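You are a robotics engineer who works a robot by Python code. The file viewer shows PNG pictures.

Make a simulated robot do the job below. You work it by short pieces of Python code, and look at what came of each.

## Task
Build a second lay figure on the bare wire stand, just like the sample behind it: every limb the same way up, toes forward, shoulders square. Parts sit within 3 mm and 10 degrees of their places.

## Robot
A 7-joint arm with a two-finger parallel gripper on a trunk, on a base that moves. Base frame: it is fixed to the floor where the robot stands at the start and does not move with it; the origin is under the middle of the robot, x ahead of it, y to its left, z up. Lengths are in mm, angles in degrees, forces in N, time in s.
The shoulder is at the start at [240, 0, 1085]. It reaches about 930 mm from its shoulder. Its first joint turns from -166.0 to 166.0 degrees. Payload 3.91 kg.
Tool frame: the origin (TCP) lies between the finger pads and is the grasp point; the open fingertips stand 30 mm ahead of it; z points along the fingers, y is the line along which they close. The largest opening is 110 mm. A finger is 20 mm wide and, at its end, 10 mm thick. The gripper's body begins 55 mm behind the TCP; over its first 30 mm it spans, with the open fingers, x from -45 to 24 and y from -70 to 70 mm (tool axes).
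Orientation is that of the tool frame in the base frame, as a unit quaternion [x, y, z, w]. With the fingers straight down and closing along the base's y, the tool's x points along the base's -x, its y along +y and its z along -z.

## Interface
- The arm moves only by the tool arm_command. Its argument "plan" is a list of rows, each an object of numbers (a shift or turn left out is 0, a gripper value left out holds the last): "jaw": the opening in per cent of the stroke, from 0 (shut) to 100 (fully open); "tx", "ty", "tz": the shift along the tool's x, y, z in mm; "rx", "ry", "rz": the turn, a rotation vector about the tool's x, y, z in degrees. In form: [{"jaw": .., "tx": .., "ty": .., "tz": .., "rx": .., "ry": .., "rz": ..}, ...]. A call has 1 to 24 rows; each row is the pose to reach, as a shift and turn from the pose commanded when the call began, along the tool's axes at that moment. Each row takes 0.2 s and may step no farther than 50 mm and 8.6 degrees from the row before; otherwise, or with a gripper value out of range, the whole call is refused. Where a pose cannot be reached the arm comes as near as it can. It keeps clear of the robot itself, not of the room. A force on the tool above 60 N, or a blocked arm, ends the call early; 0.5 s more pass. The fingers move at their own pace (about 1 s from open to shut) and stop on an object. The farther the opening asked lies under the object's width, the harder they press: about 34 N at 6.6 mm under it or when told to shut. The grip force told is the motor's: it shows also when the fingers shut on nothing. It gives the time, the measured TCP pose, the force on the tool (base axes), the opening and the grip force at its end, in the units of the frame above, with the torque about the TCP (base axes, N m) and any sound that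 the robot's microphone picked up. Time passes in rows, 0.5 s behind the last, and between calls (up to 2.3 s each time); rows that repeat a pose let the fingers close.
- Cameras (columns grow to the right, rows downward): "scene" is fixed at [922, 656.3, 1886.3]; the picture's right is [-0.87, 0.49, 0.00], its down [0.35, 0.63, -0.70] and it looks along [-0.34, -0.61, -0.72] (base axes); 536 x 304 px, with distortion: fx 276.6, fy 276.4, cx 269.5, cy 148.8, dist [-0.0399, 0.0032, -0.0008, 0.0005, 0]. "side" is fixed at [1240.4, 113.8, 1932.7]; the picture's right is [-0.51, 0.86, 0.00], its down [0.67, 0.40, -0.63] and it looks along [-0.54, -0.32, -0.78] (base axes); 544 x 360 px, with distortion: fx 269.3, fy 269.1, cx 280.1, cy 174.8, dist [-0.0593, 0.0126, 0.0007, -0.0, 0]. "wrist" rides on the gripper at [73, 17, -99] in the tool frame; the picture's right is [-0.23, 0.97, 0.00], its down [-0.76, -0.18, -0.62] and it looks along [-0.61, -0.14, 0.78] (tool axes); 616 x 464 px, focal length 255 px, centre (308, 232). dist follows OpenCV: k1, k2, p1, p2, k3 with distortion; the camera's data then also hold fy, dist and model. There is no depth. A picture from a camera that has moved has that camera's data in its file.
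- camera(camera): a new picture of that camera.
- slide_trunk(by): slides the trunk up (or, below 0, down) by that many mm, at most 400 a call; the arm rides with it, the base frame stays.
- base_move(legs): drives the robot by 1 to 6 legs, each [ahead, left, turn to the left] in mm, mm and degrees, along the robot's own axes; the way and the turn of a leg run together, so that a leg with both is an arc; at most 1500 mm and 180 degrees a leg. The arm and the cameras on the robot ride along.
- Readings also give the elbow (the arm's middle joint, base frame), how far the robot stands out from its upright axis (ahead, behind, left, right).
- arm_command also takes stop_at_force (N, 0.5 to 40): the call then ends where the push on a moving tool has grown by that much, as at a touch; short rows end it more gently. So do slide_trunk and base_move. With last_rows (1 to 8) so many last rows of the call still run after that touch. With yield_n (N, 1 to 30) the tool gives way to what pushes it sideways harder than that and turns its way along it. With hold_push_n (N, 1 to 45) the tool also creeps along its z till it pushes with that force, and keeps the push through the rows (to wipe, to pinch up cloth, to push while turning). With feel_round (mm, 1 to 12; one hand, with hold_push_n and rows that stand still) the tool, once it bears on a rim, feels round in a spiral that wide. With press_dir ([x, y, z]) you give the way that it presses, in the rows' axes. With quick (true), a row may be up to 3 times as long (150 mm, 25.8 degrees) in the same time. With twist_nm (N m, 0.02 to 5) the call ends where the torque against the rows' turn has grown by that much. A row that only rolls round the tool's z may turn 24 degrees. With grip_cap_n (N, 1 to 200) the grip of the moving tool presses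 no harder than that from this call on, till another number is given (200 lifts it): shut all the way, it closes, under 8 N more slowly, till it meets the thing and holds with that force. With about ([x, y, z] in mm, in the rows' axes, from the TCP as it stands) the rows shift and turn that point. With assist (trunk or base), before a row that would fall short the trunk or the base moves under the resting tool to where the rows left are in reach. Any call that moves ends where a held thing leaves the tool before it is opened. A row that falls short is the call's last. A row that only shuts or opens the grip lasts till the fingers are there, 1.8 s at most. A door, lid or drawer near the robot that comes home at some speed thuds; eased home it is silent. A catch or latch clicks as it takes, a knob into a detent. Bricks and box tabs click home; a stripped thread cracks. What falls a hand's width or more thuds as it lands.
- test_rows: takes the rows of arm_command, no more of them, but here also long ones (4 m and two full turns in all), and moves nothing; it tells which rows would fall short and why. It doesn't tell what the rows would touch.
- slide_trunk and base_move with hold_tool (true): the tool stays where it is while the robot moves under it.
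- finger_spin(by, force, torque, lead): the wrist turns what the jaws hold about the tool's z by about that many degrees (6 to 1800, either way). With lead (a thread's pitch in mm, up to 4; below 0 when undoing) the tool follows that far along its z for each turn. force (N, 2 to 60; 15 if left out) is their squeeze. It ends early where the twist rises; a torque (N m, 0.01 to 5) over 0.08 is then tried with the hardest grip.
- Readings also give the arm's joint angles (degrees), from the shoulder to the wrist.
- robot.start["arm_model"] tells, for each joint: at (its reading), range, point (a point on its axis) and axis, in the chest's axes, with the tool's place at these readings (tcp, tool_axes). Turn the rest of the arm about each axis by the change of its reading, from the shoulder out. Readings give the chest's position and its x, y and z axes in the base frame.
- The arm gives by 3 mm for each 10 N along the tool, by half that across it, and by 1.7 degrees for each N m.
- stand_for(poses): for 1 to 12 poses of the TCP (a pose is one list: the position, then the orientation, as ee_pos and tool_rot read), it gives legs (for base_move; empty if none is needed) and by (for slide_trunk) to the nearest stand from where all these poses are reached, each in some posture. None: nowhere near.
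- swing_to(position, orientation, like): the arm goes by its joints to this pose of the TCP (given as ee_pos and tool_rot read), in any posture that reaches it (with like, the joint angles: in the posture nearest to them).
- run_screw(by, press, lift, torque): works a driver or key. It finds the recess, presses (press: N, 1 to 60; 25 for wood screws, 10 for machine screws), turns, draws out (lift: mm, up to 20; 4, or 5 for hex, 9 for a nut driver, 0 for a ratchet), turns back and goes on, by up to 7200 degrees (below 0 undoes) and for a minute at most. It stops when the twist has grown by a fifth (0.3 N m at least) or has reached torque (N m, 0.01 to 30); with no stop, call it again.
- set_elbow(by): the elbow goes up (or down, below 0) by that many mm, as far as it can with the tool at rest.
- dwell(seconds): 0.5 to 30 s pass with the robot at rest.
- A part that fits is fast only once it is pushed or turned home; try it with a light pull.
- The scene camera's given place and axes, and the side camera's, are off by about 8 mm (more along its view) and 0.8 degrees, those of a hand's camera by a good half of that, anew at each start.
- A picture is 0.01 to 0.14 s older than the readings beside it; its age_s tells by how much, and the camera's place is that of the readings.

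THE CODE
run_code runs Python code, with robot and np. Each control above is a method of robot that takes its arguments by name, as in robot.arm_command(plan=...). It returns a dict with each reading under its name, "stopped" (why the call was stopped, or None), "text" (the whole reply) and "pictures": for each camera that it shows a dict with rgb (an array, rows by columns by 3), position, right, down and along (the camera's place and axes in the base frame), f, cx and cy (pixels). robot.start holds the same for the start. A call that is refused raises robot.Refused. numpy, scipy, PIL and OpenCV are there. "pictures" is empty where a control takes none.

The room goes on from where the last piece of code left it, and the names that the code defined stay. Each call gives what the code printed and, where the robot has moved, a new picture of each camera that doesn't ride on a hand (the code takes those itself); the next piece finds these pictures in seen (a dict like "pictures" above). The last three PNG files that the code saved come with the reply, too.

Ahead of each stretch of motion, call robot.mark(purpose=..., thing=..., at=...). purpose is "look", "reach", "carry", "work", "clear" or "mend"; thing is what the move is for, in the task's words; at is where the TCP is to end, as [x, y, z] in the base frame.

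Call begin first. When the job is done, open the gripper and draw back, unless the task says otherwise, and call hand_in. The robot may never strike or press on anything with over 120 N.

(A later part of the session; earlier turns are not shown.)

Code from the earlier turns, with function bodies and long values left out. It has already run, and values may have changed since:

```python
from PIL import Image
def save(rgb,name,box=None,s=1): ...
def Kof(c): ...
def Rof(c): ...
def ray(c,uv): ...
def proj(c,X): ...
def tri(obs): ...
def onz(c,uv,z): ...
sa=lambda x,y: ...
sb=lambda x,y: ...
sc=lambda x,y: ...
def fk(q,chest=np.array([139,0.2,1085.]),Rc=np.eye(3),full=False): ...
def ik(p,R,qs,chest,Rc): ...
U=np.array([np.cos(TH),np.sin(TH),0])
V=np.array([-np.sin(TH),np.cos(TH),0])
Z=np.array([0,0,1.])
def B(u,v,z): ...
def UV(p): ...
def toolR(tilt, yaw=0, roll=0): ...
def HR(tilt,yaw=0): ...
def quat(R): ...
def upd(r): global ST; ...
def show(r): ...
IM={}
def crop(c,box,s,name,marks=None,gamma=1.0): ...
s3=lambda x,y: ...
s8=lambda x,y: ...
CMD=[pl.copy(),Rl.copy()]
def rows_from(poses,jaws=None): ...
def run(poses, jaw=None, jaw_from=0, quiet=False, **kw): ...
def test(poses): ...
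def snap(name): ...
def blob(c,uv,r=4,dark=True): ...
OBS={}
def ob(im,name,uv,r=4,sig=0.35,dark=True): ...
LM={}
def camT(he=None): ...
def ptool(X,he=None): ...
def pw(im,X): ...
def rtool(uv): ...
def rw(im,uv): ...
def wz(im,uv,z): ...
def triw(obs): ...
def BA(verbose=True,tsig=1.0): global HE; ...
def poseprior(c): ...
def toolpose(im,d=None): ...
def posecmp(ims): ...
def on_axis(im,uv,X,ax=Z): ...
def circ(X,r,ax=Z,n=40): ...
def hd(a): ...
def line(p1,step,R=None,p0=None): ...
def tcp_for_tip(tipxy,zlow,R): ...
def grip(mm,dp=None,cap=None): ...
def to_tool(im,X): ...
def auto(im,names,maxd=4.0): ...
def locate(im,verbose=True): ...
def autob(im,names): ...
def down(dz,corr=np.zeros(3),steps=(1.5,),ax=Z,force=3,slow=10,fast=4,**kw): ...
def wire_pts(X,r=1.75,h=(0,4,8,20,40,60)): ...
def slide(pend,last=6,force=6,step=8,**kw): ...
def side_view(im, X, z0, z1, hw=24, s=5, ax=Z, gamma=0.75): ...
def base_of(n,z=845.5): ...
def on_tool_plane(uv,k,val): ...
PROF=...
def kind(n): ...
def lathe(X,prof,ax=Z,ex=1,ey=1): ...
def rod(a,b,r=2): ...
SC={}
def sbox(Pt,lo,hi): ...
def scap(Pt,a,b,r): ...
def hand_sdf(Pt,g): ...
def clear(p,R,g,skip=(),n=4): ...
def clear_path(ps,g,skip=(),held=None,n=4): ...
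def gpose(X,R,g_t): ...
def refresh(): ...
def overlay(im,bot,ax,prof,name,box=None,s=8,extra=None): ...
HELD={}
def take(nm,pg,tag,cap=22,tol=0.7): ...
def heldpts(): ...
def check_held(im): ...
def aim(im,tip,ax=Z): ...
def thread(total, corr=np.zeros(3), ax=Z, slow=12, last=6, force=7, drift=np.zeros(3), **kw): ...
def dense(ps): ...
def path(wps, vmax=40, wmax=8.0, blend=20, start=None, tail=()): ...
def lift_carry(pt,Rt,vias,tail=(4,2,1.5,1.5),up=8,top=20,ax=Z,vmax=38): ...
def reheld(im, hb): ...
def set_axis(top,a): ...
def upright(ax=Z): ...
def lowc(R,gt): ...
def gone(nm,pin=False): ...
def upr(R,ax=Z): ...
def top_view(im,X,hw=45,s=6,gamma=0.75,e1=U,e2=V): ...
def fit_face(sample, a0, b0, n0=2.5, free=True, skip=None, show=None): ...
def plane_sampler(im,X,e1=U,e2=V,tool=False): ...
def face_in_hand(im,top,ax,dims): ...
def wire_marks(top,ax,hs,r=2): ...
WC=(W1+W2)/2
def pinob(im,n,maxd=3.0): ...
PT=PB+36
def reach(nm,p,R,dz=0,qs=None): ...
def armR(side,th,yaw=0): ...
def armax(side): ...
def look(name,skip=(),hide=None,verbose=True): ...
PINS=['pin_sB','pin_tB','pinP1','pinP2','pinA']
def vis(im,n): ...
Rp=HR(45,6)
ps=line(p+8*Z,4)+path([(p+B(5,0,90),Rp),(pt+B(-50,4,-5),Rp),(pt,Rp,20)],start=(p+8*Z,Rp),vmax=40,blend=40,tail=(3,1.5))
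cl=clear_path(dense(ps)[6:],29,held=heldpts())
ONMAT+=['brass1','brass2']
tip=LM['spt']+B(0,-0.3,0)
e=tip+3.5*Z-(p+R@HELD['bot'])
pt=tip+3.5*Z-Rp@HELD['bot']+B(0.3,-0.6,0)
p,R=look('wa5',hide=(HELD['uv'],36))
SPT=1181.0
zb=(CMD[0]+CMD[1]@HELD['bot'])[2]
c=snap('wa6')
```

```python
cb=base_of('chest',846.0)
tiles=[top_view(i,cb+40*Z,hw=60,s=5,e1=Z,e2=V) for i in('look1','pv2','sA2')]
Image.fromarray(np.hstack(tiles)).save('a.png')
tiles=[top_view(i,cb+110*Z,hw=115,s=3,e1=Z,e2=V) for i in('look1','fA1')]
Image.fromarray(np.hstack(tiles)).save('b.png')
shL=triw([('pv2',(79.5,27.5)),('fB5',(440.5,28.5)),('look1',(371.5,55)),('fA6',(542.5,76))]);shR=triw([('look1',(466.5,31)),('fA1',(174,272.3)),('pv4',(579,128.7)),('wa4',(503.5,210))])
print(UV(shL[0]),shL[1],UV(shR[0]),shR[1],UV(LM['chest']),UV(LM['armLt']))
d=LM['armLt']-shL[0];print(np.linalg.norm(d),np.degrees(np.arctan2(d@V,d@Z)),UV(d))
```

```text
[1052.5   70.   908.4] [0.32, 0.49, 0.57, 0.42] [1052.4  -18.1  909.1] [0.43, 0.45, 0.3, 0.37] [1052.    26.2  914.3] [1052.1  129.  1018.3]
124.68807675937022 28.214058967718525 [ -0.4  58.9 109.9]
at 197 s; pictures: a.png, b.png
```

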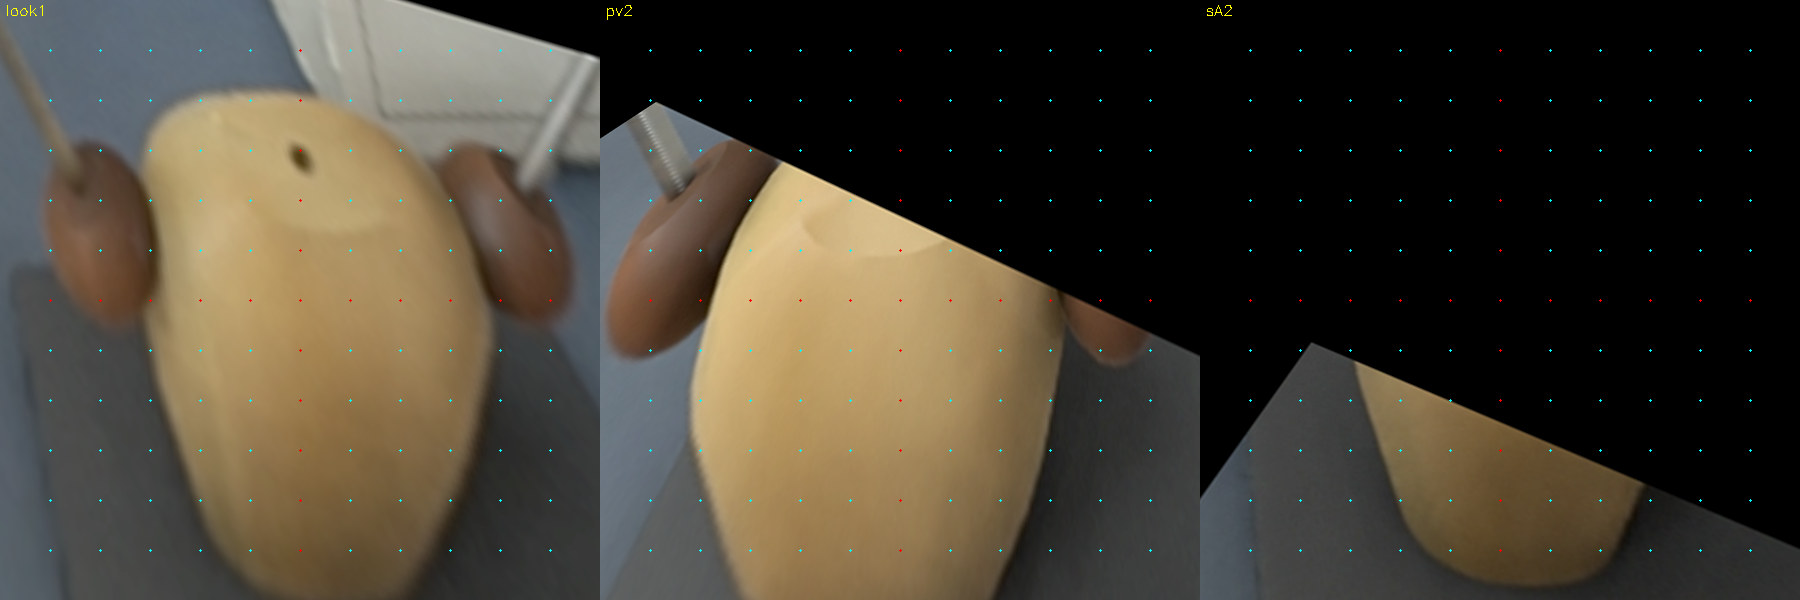

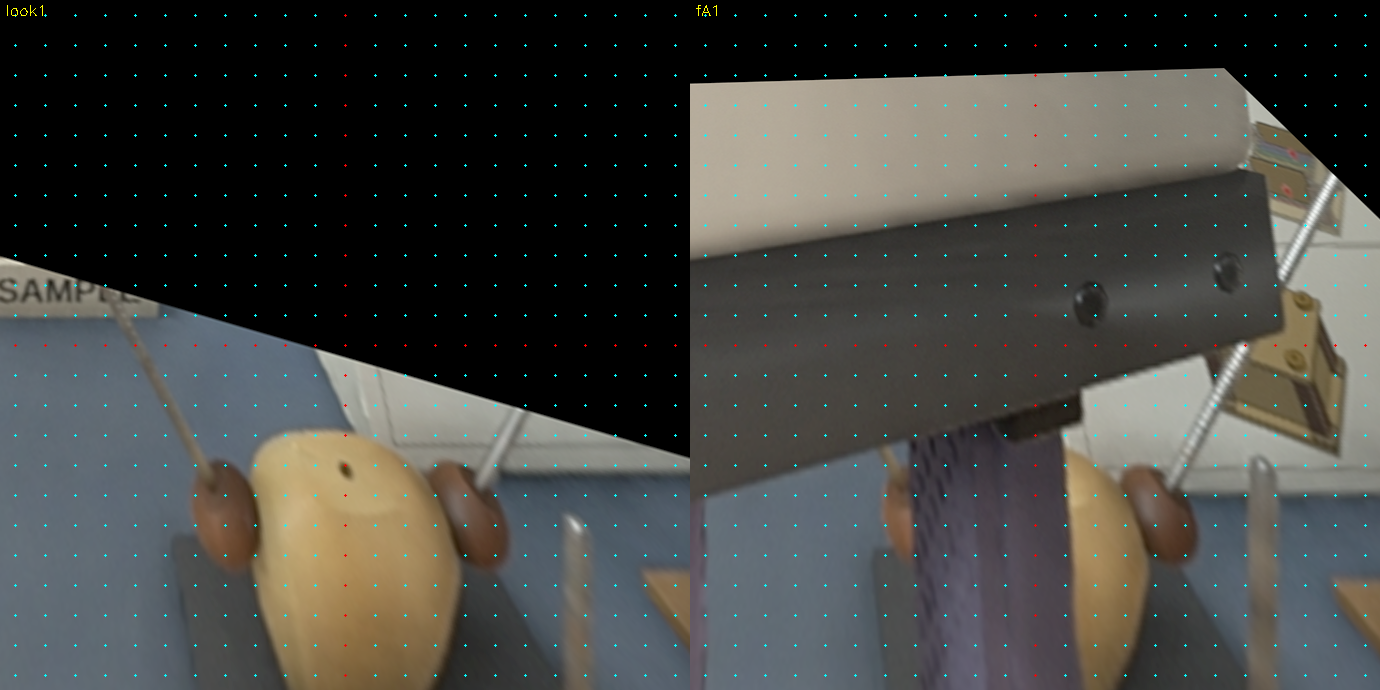

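```python
CHE=[(0,20),(17,25),(30,29),(43,31.5),(56,29),(64,23),(68.3,15)]
def chest_pts(c0):
    return np.vstack([lathe(c0,CHE,ex=.6)]+[np.vstack([lathe(c0+s_*40*V+46.2*Z-s_*4*V,PROF['knee'],armax(s_)),rod(c0+s_*44*V+62.7*Z,c0+s_*103*V+172.5*Z)]) for s_ in(-1,1)])
SC['chest']=chest_pts(cb);SC['waistF']=lathe(WC+PT*Z,PROF['waist'])
uu,vv=np.mgrid[980:1100:10,-260:-95:10];SC['rack']=np.vstack([np.outer(uu.ravel(),U)+np.outer(vv.ravel(),V)+862*Z]+[rod(B(1060,v_,850),B(1060,v_,990),12) for v_ in(-120,-160,-200)])
Rc=HR(58,-0.4);GC=(0,0,18);pgc=gpose(cb+26*Z,Rc,GC);p=CMD[0].copy();Rc_=CMD[1].copy()
print(clear(pgc,Rc,76,n=5),clear(pgc,Rc,60,n=2))
pre=pgc+B(-48,0,32)
ps=path([(p+B(0,0,2.5)+6*Z-14*hd(6),Rc_,11),(p+B(-65,-8,14),Rc_,30),(B(950,110,1010),HR(53,2)),(pre+B(-10,8,35),Rc),(pre,Rc,22)],start=(p+2.5*Z,Rc_),blend=18)
print(len(ps),clear_path(dense(ps)[:6],40,n=3),clear_path(dense(ps)[6:],76,n=5));test(ps+[(pgc,Rc)])
```

```text
[(3.4, 'chest', 'finger'), (11.9, 'mat', 'finger'), (20.4, 'pin7', 'body'), (26.9, 'pin8', 'body'), (29.9, 'upperA', 'wrist')] [(-0.2, 'chest', 'finger'), (11.9, 'mat', 'finger')]
13 [(5.2, 'waistF', 'finger', 0), (6.5, 'pelvisF', 'finger', 0), (17.7, 'spine', 'finger', 0)] [(19.5, 'upperA', 'body', 31), (22.7, 'chest', 'finger', 31), (42.7, 'waistF', 'finger', 0), (43.7, 'mat', 'finger', 31), (47.3, 'pelvisF', 'finger', 4)]
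every row is in reach
at 197 s; pictures: scene, side
```

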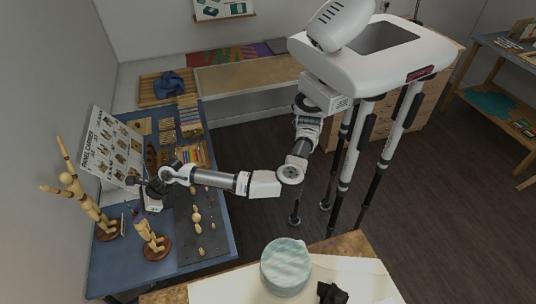

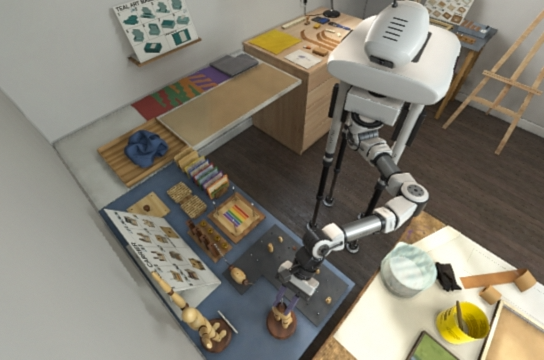

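```python
pgc=gpose(cb+24.5*Z,Rc,GC);pre=pgc-55*Rc[:,2]
robot.mark(purpose='clear',thing='waist ball',at=(p+B(-65,-8,14)).tolist())
grip(41,dp=2.5*Z)
ps=path([(p+B(0,0,2.5)+6*Z-14*hd(6),Rc_,11),(p+B(-65,-8,14),Rc_,30),(B(950,110,1010),HR(53,2)),(pre+B(-14,8,35),Rc),(pre,Rc,22)],blend=18)
robot.mark(purpose='reach',thing='chest',at=pgc.tolist())
run(ps,jaw=76,jaw_from=4)
p,R=look('ch1')
crop(IM['ch1'],(0,0,616,330),3,'a.png',marks=pw('ch1',SC['chest'][::7]))
Image.fromarray(top_view('ch1',cb+40*Z,hw=60,s=7,e1=Z,e2=V)).save('b.png')
```

```text
t 197.4 stop None uvz [1037.2  249.3 1098.2] F [ 1.2 -0.5 -0.5] M [0.01, -0.02, 0.03] grip 40.7 0.1 q [-49.1  97.3  85.3  86.5 109.3  57.9 -38.4] elbow [ 553.6  358.1 1206.7] chest [259.2, -16.0, 1158.4]
    ["joints allow a turn about the tool's z of: [210.0, -170.0]"]
t 200.4 stop None uvz [990.3  26.8 910.5] F [ 0.   0.  -0.7] M [0.03, 0.02, -0.03] grip 75.5 0.0 q [-39.2  76.  101.  106.9 162.8  59.2 -76.8] elbow [ 599.4  312.7 1067.9] chest [259.4, -16.3, 1161.7]
    ["joints allow a turn about the tool's z of: [310.0, -100.0]"]
   meas-cmd [0.2 0.1 1.3] [0.09, 0.12, 0.01]
ch1 true-cmd [-0.89, 0.75, 0.95] rot [0.07, 0.12, -0.08] {'chest': 0.1, 'brass1': 0.2}
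at 200 s; pictures: scene, side, a.png, b.png
```

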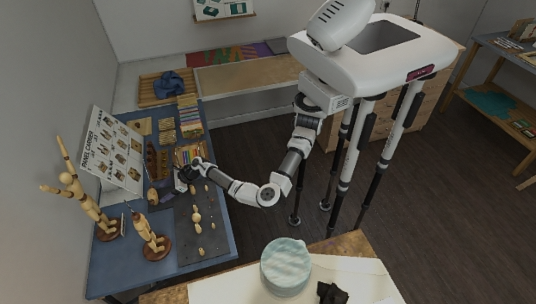

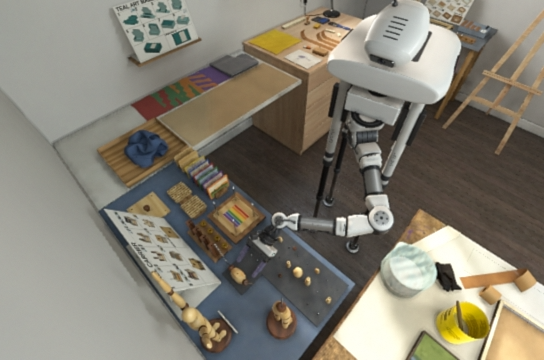

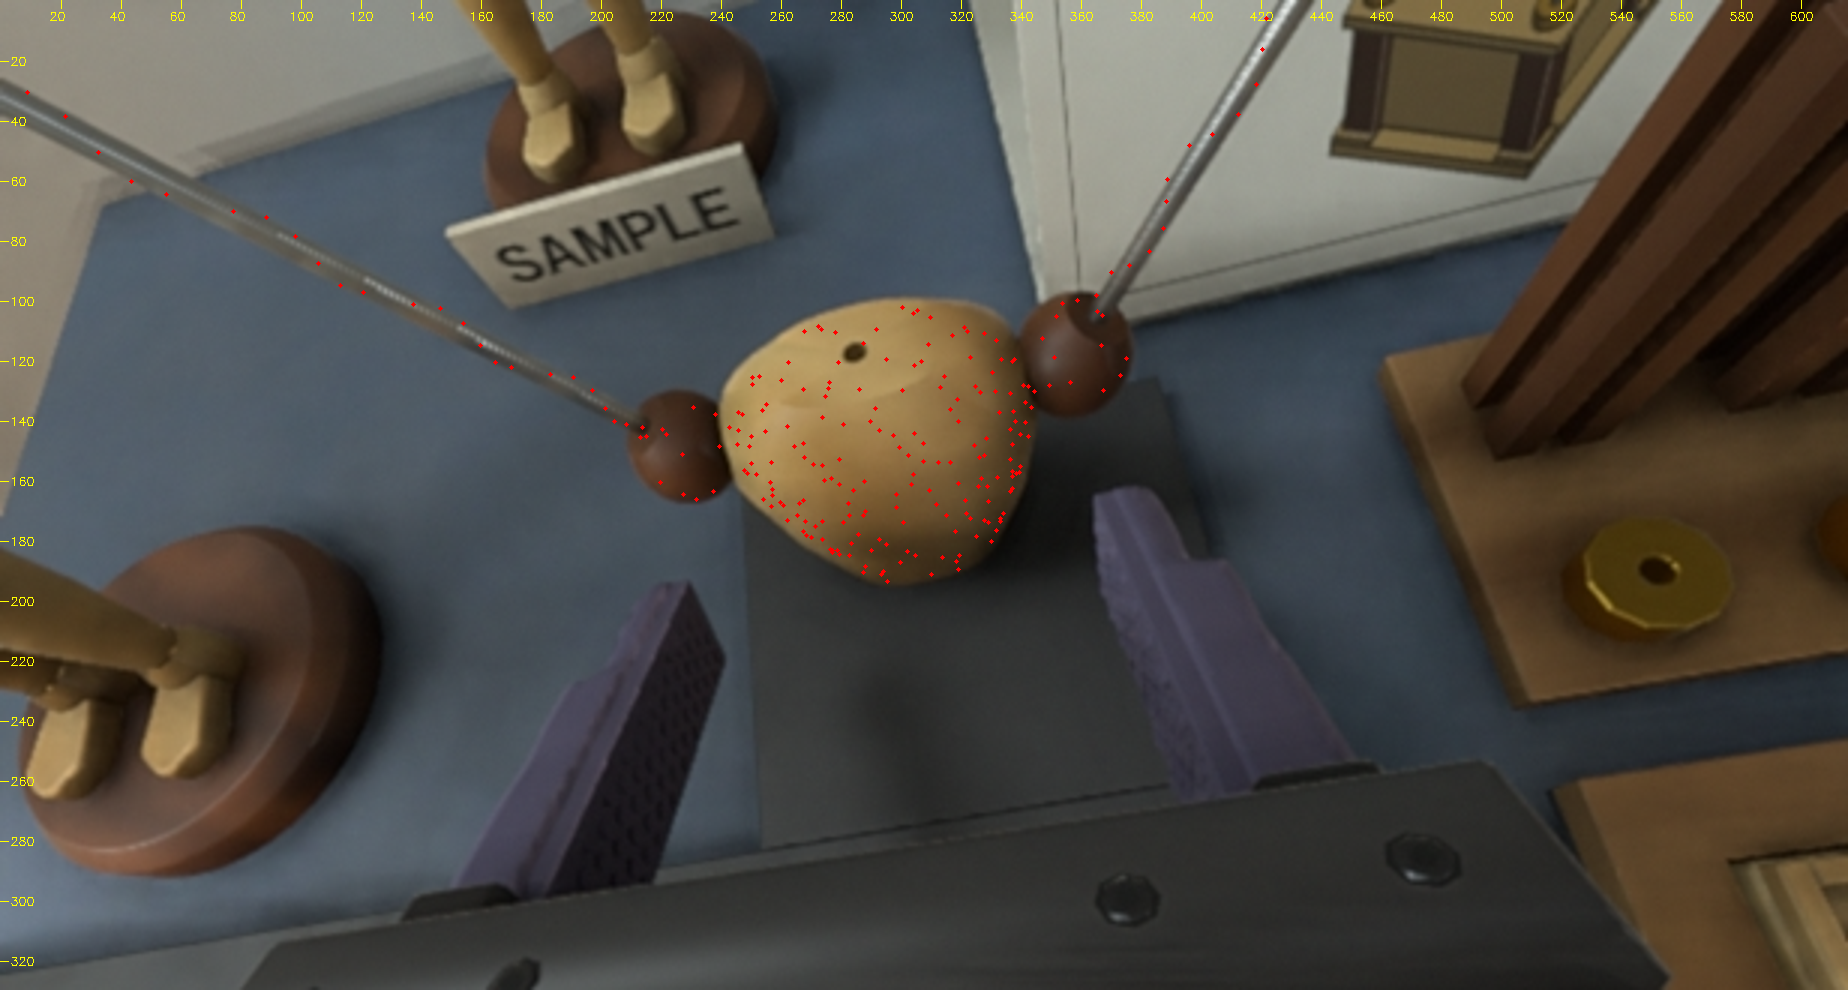

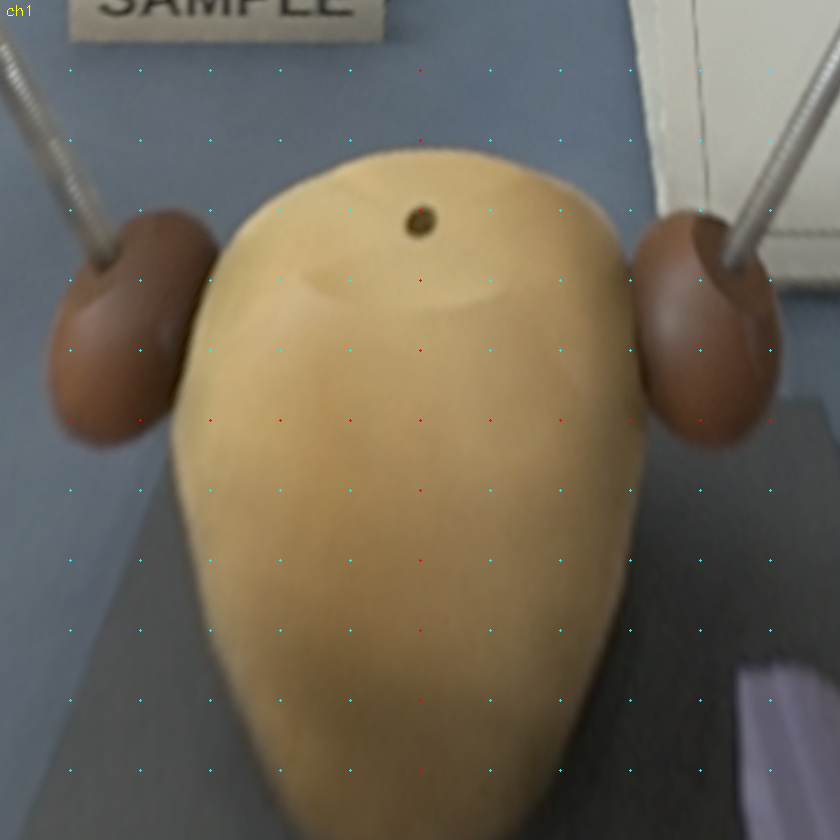

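```python
pg=pgc+B(0.4,-0.6,-0.3)
ps=path([(pg,Rc,16)],tail=(3,2,1));test(ps)
run(ps)
p,R=look('ch2');print('bore in tool',(LM['chest']-p)@R,'grasp point',(cb+24.5*Z-p)@R)
crop(IM['ch2'],(0,0,616,330),3,'a.png',gamma=0.8)
```

```text
every row is in reach
t 202.0 stop None uvz [1038.8   25.2  879.5] F [-0.5 -0.5 -0.4] M [0.03, 0.0, 0.04] grip 75.5 0.0 q [-33.4  74.5 101.3  94.6 163.1  52.5 -76.5] elbow [ 620.2  281.7 1060.7] chest [259.4, -16.2, 1162.0]
    ["joints allow a turn about the tool's z of: [310.0, -100.0]"]
   meas-cmd [ 1.7 -0.6 -0.2] [-0.06, 0.13, 0.06]
ch2 true-cmd [-0.27, 0.02, -0.4] rot [-0.02, 0.08, -0.02] {'chest': 0.1}
bore in tool [37.7 -0.6 -5.8] grasp point [ 0.5 -0.6 17.5]
at 202 s; pictures: scene, side, a.png
```

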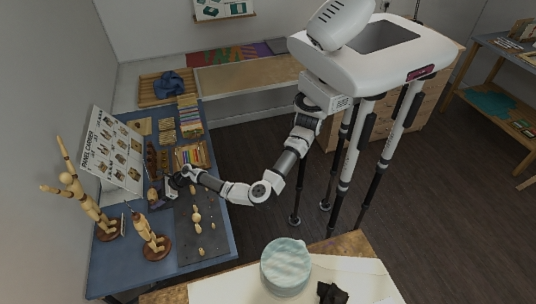

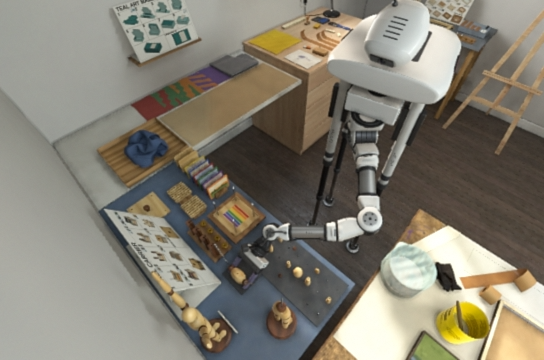

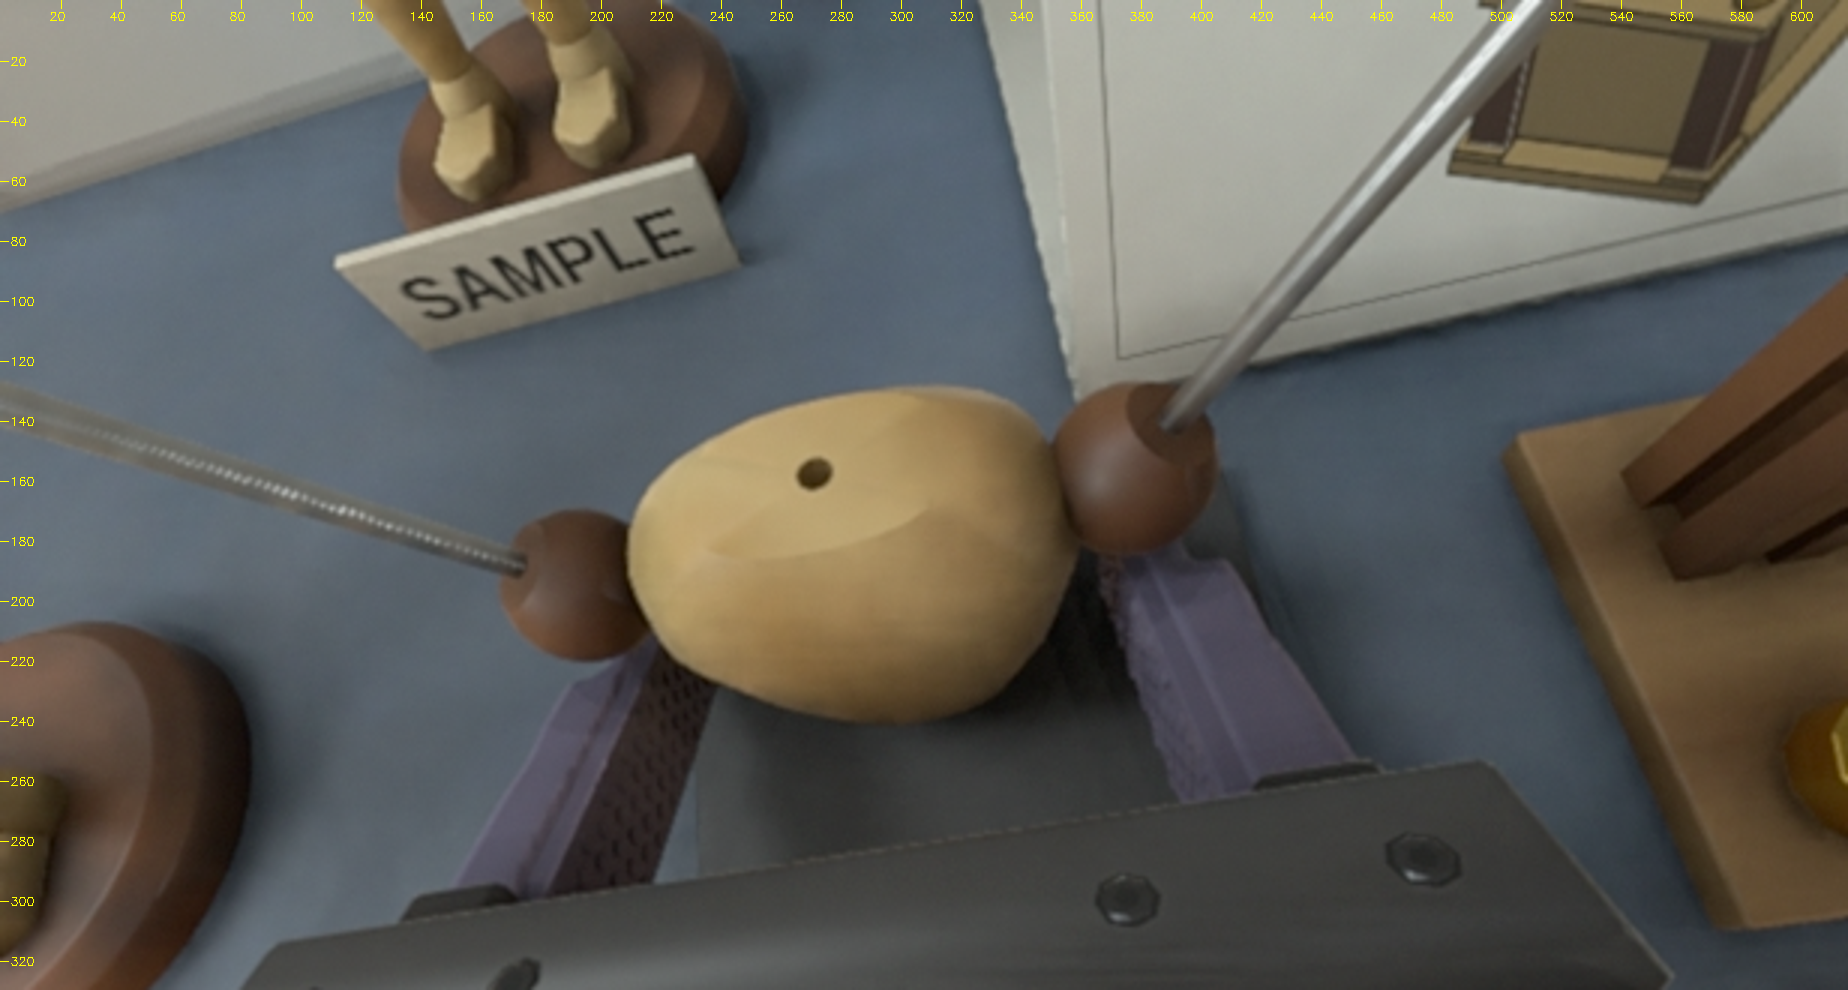

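```python
for im,d in dict(ch1=dict(sTL=(148.8,77),sTR=(246.6,48),sBL=(170,102.3),sBR=(257.8,78.5)),ch2=dict(sTL=(111.3,86.5),sTR=(230.3,51.2),sBL=(141.8,116.3),sBR=(246.6,87.6))).items():
    for n,uv in d.items(): ob(im,n,uv,0,0.8)
grip(0,dp=-0.4*Rc[:,1],cap=30)
c=snap('ch3')
b2=blob(IM['ch2'],(271,157),9);b3=blob(IM['ch3'],b2,9);print(b2,b3)
a_=IM['ch2']['rgb'].mean(2);b_=IM['ch3']['rgb'].mean(2)
crop(np.stack([a_,b_,b_],-1).astype(np.uint8),(0,0,616,330),3,'a.png',gamma=0.8)
```

```text
t 203.1 stop None uvz [1037.5   25.3  878.6] F [0.7 0.  0. ] M [-0.03, 0.0, 0.0] grip 60.1 28.4 q [-33.6  74.5 101.3  94.9 163.3  52.5 -76.5] elbow [ 621.1  285.8 1058.5] chest [259.5, -16.3, 1162.0]
    ["joints allow a turn about the tool's z of: [310.0, -100.0]"]
[271.  157.6] [272.4 156.8]
at 203 s; pictures: scene, side, a.png
```

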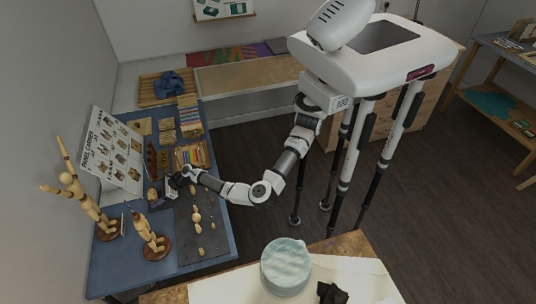

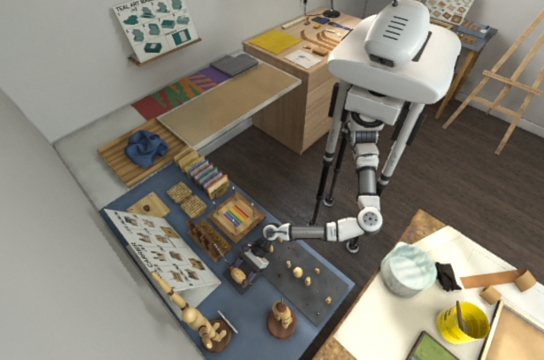

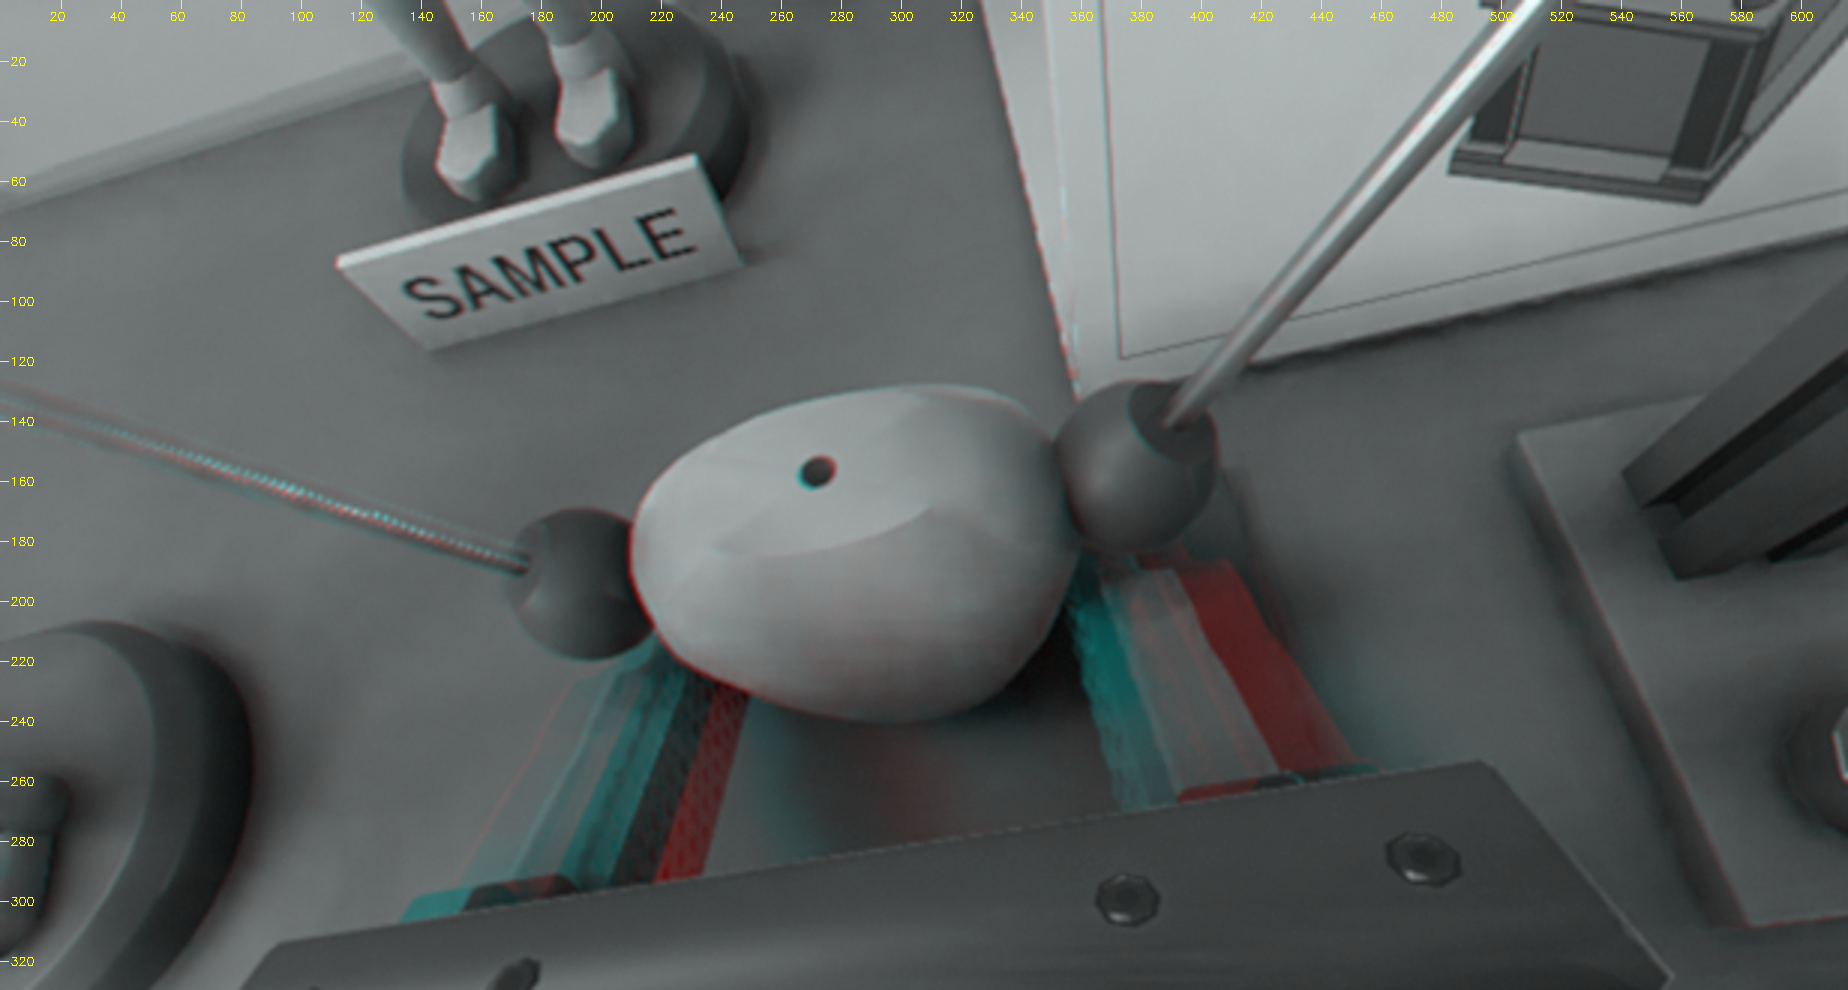

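```python
p,R=toolpose('ch2');ax=R.T@Z;top0=(LM['chest']-p)@R
o,d=rtool(b3);top=o+d*((top0-o)@ax)/(d@ax)
HELD.clear();HELD.update(nm='chest',top=top,ax=ax,bot=top-ax*68.3,H=68.3,uv=b3,r=9);print(top,HELD['bot'])
hp=(SC.pop('chest')-p)@R+(top-top0)
ONMAT.remove('chest');TIPS=[]
tip=LM['spt']+B(0,-0.3,0)
pt=tip+B(-3,-72,12)-Rc@HELD['bot'];p=CMD[0].copy()
ps=line(p+10*Z,4)+path([(p+B(-4,0,150),Rc,30),(pt+B(-8,-55,-8),Rc),(pt,Rc,20)],start=(p+10*Z,Rc),vmax=34,blend=45,tail=(3,1.5))
cl=clear_path(dense(ps)[6:],60,held=hp);print(len(ps),cl);test(ps)
assert cl[0][0]>15
robot.mark(purpose='carry',thing='chest onto the spine wire',at=(WC+1091*Z-Rc@HELD['bot']).tolist())
run(ps)
c=snap('ch4');check_held('ch4')
a_=IM['ch3']['rgb'].mean(2);b_=c['rgb'].mean(2)
crop(np.stack([a_,b_,b_],-1).astype(np.uint8),(0,0,616,330),2,'a.png',gamma=0.8)
crop(c,(0,0,616,330),3,'b.png',marks=[pw('ch4',LM['spt'])])
```

```text
[37.8 -0.  -5.5] [-20.1  -0.   30.7]
20 [(36.8, 'spine', 'finger', 41), (55.3, 'mat', 'held', 0), (62.3, 'upperA', 'body', 0), (65.3, 'rack', 'held', 0)]
every row is in reach
t 207.4 stop None uvz [1034.3  180.8 1225.9] F [-0.2  0.6 -1.7] M [0.0, 0.02, 0.0] grip 60.2 28.3 q [-48.6 101.3  75.2  92.6 112.5  56.6 -40.8] elbow [ 556.4  349.6 1237.1] chest [258.4, -15.2, 1163.4]
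    ["joints allow a turn about the tool's z of: [220.0, -170.0]"]
   meas-cmd [ 0.3  1.8 -1.1] [-0.06, 0.08, -0.21]
held bore moved px [0.02, -0.06]
at 207 s; pictures: scene, side, a.png, b.png
```

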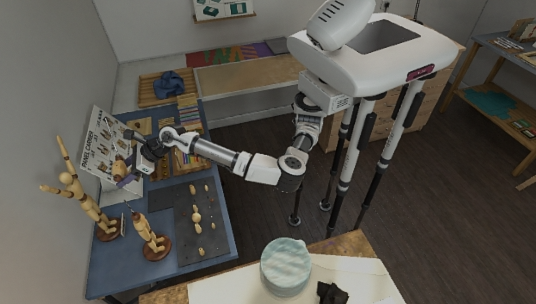

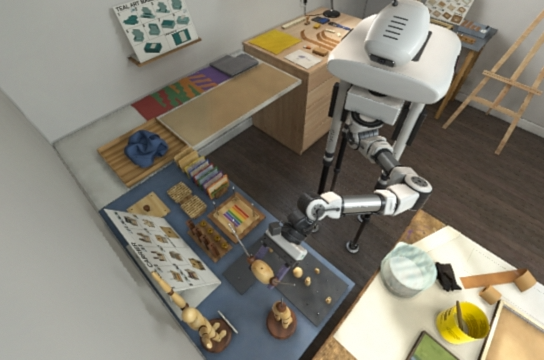

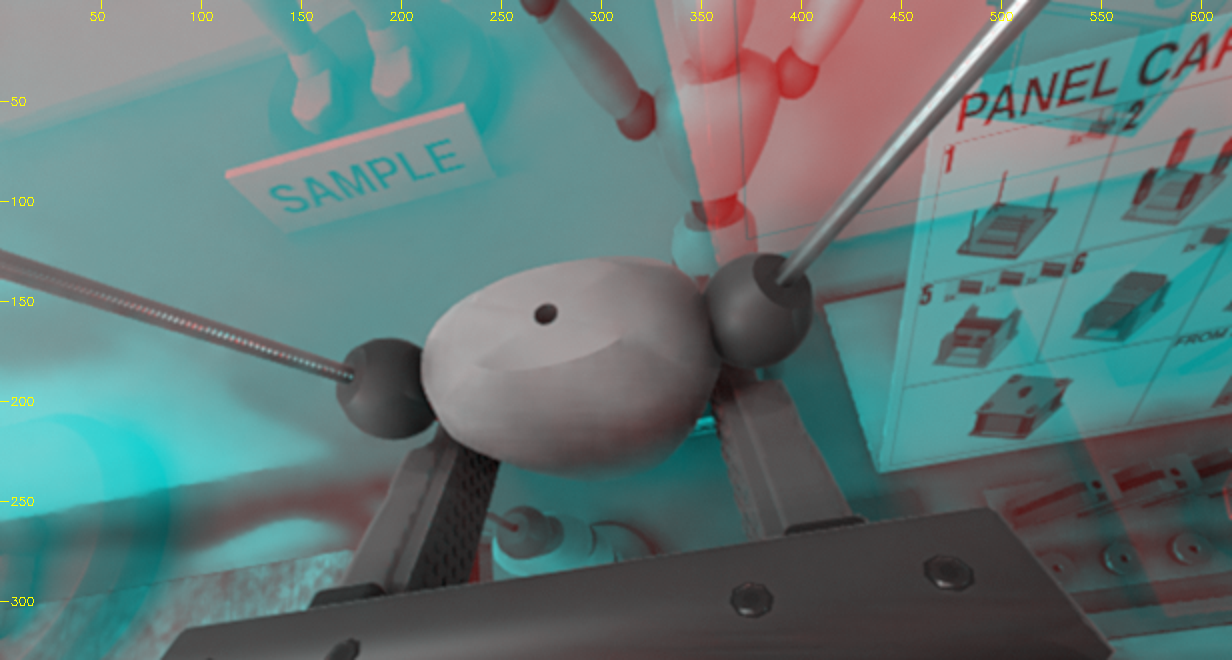

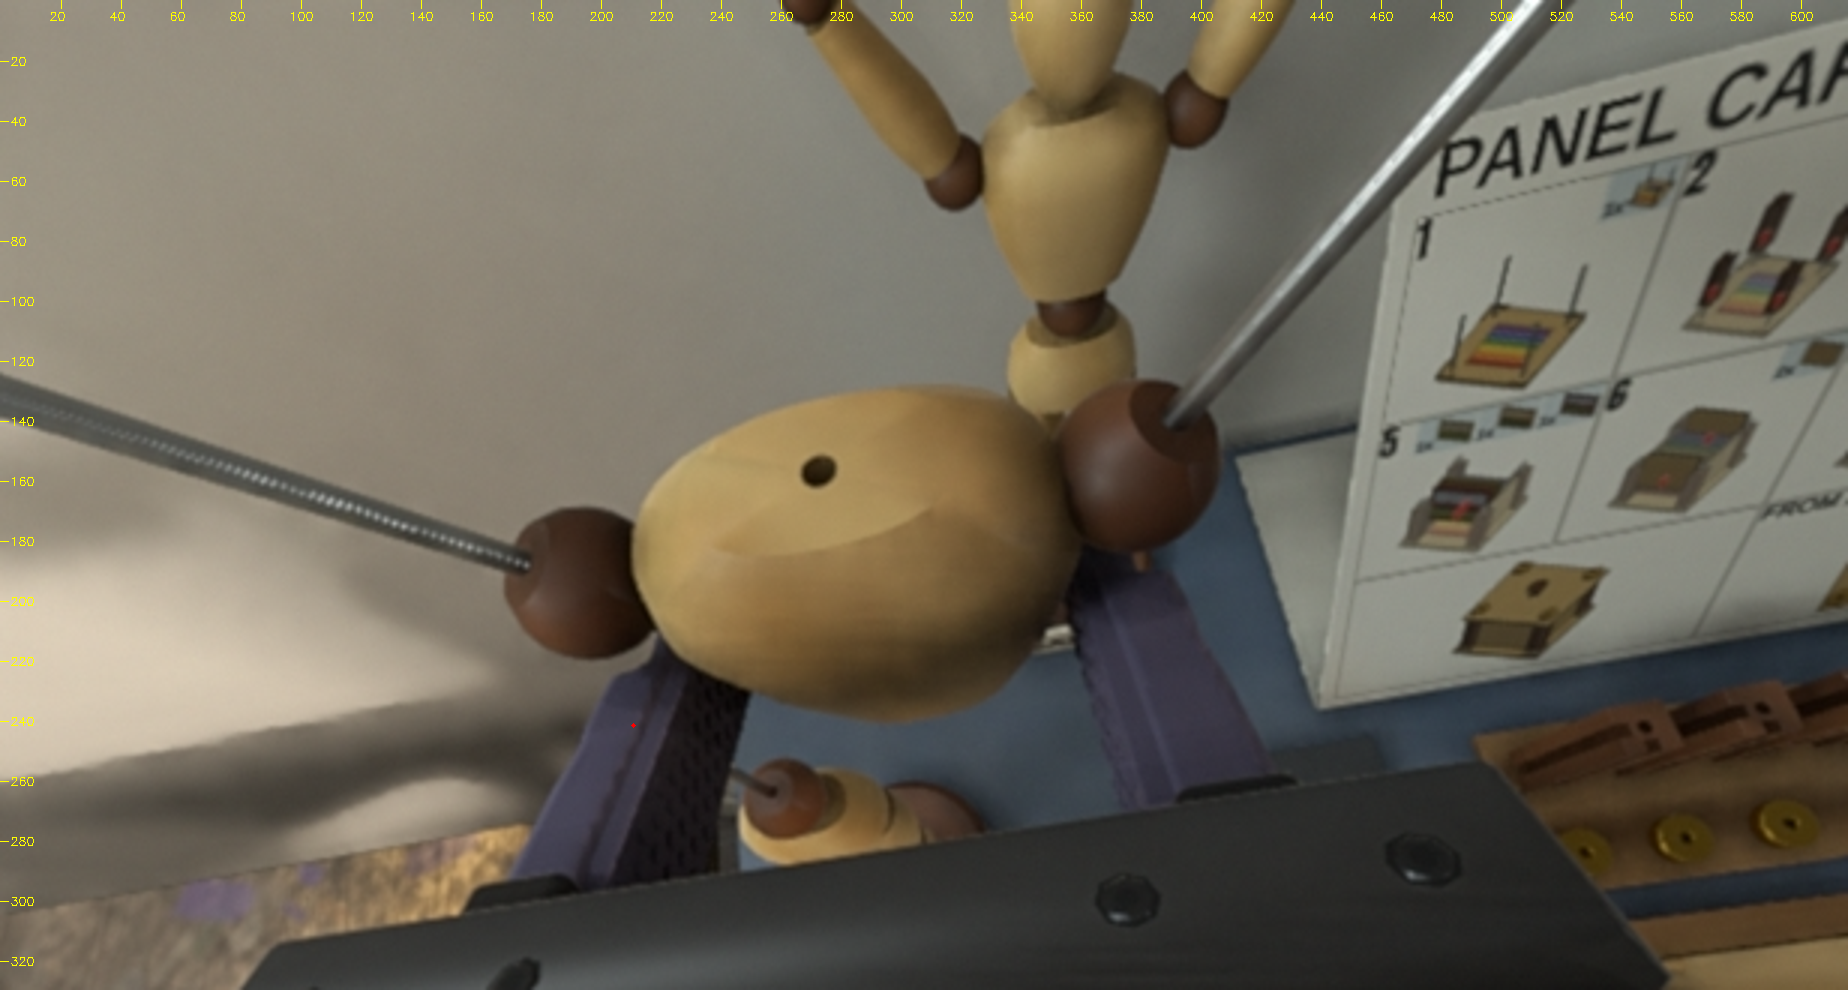

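```python
import inspect
print(UV(CMD[0]), HELD)
print(list(SC.keys())); print(list(LM.keys())); print(ONMAT, PINS, TIPS)
```

```text
save (rgb, name, box=None, s=1)
least_squares (fun, x0, jac='2-point', bounds=(-inf, inf), method='trf', ftol=1e-08, xtol=1e-08, gtol=1e-08, x_scale=None, loss='linear', f_scale=1.0, diff_step=None, tr_solver=None, tr_options=None, jac_sparsity=None, max_nfev=None, verbose=0, args=(), kwargs=None, callback=None, workers=None)
Kof (c)
Rof (c)
ray (c, uv)
proj (c, X)
tri (obs)
onz (c, uv, z)
sa (x, y)
sb (x, y)
sc (x, y)
fk (q, chest=array([ 139. ,    0.2, 1085. ]), Rc=array([[1., 0., 0.],
       [0., 1., 0.],
       [0., 0., 1.]]), full=False)
ik (p, R, qs, chest, Rc)
B (u, v, z)
UV (p)
toolR (tilt, yaw=0, roll=0)
HR (tilt, yaw=0)
quat (R)
upd (r)
show (r)
snap (name)
crop (c, box, s, name, marks=None, gamma=1.0)
s3 (x, y)
s8 (x, y)
rows_from (poses, jaws=None)
path (wps, vmax=40, wmax=8.0, blend=20, start=None, tail=())
run (poses, jaw=None, jaw_from=0, quiet=False, **kw)
test (poses)
_snap (name)
blob (c, uv, r=4, dark=True)
ob (im, name, uv, r=4, sig=0.35, dark=True)
camT (he=None)
toolpose (im, d=None)
ptool (X, he=None)
pw (im, X)
rtool (uv)
rw (im, uv)
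wz (im, uv, z)
triw (obs)
BA (verbose=True, tsig=1.0)
poseprior (c)
posecmp (ims)
on_axis (im, uv, X, ax=array([0., 0., 1.]))
circ (X, r, ax=array([0., 0., 1.]), n=40)
hd (a)
line (p1, step, R=None, p0=None)
tcp_for_tip (tipxy, zlow, R)
grip (mm, dp=None, cap=None)
to_tool (im, X)
auto (im, names, maxd=4.0)
locate (im, verbose=True)
autob (im, names)
down (dz, corr=array([0., 0., 0.]), steps=(1.5,), ax=array([0., 0., 1.]), force=3, slow=10, fast=4, **kw)
wire_pts (X, r=1.75, h=(0, 4, 8, 20, 40, 60))
slide (pend, last=6, force=6, step=8, **kw)
side_view (im, X, z0, z1, hw=24, s=5, ax=array([0., 0., 1.]), gamma=0.75)
base_of (n, z=845.5)
on_tool_plane (uv, k, val)
kind (n)
lathe (X, prof, ax=array([0., 0., 1.]), ex=1, ey=1)
rod (a, b, r=2)
sbox (Pt, lo, hi)
scap (Pt, a, b, r)
hand_sdf (Pt, g)
clear (p, R, g, skip=(), n=4)
clear_path (ps, g, skip=(), held=None, n=4)
gpose (X, R, g_t)
vis (im, n)
look (name, skip=(), hide=None, verbose=True)
refresh ()
overlay (im, bot, ax, prof, name, box=None, s=8, extra=None)
take (nm, pg, tag, cap=22, tol=0.7)
heldpts ()
check_held (im)
aim (im, tip, ax=array([0., 0., 1.]))
dense (ps)
lift_carry (pt, Rt, vias, tail=(4, 2, 1.5, 1.5), up=8, top=20, ax=array([0., 0., 1.]), vmax=38)
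reheld (im, hb)
set_axis (top, a)
upright (ax=array([0., 0., 1.]))
lowc (R, gt)
gone (nm, pin=False)
upr (R, ax=array([0., 0., 1.]))
top_view (im, X, hw=45, s=6, gamma=0.75, e1=array([ 1. , -0.2,  0. ]), e2=array([0.2, 1. , 0. ]))
fit_face (sample, a0, b0, n0=2.5, free=True, skip=None, show=None)
plane_sampler (im, X, e1=array([ 1. , -0.2,  0. ]), e2=array([0.2, 1. , 0. ]), tool=False)
face_in_hand (im, top, ax, dims)
wire_marks (top, ax, hs, r=2)
pinob (im, n, maxd=3.0)
reach (nm, p, R, dz=0, qs=None)
armR (side, th, yaw=0)
armax (side)
chest_pts (c0)
[1034.1  179.  1227. ] {'nm': 'chest', 'top': array([37.8, -0. , -5.5]), 'ax': array([ 0.8,  0. , -0.5]), 'bot': array([-20.1,  -0. ,  30.7]), 'H': 68.3, 'uv': array([272.4, 156.8]), 'r': 9}
['upperA', 'upperB', 'foreA', 'head', 'elbowA', 'elbowB', 'foreB', 'handA', 'handB', 'pin0', 'pin1', 'pin2', 'pin3', 'pin4', 'pin5', 'pin6', 'pin7', 'pin8', 'stand', 'footR', 'footL', 'mat', 'rods', 'pin_sB', 'shinL', 'pin_sA', 'shinR', 'kneeL', 'pin_thighA', 'thighL', 'kneeR', 'pin_thighB', 'thighR', 'pelvisF', 'spine', 'waistF', 'rack']
['elbowB', 'footB', 'foreA', 'head', 'kneeB', 'matc', 'shinA', 'thighA', 'thighB', 'upperB', 'w1b', 'waist', 'pinA', 'pinW', 'w2b', 'chest', 'elbowA', 'footA', 'kneeA', 'pelvtip', 'pelvw', 'pin0', 'pinP1', 'pinP2', 'shinB', 'upperA', 'armLt', 'w1t', 'w2t', 'w1c', 'w2c', 'foreB', 'pin_sB', 'pin_tB', 'pin_tA', 'pin_sA', 'brass1', 'brass2', 'spt']
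['elbowB', 'foreA', 'upperA', 'upperB', 'elbowA', 'foreB', 'brass1', 'brass2'] ['pin_sB', 'pin_tB', 'pinP1', 'pinP2', 'pinA'] []
at 207 s; pictures: none, as the robot has not moved
```

```python
crop(IM['ch4'],(0,0,616,464),2,'a.png',gamma=0.8)
print(UV(tip), Rc, UV(CMD[0]+CMD[1]@HELD['bot']), UV(LM['spt']), UV(LM['waist']), UV(WC))
```

```text
[1052.5  251.  1181.7] [[ 0.5 -0.2  0.8]
 [-0.1 -1.  -0.2]
 [ 0.8  0.  -0.5]] [1049.5  179.  1193.7] [1052.5  251.3 1181.7] [844.8 282.1 871.5] [1052.4  251.     0. ]
at 207 s; pictures: a.png
```

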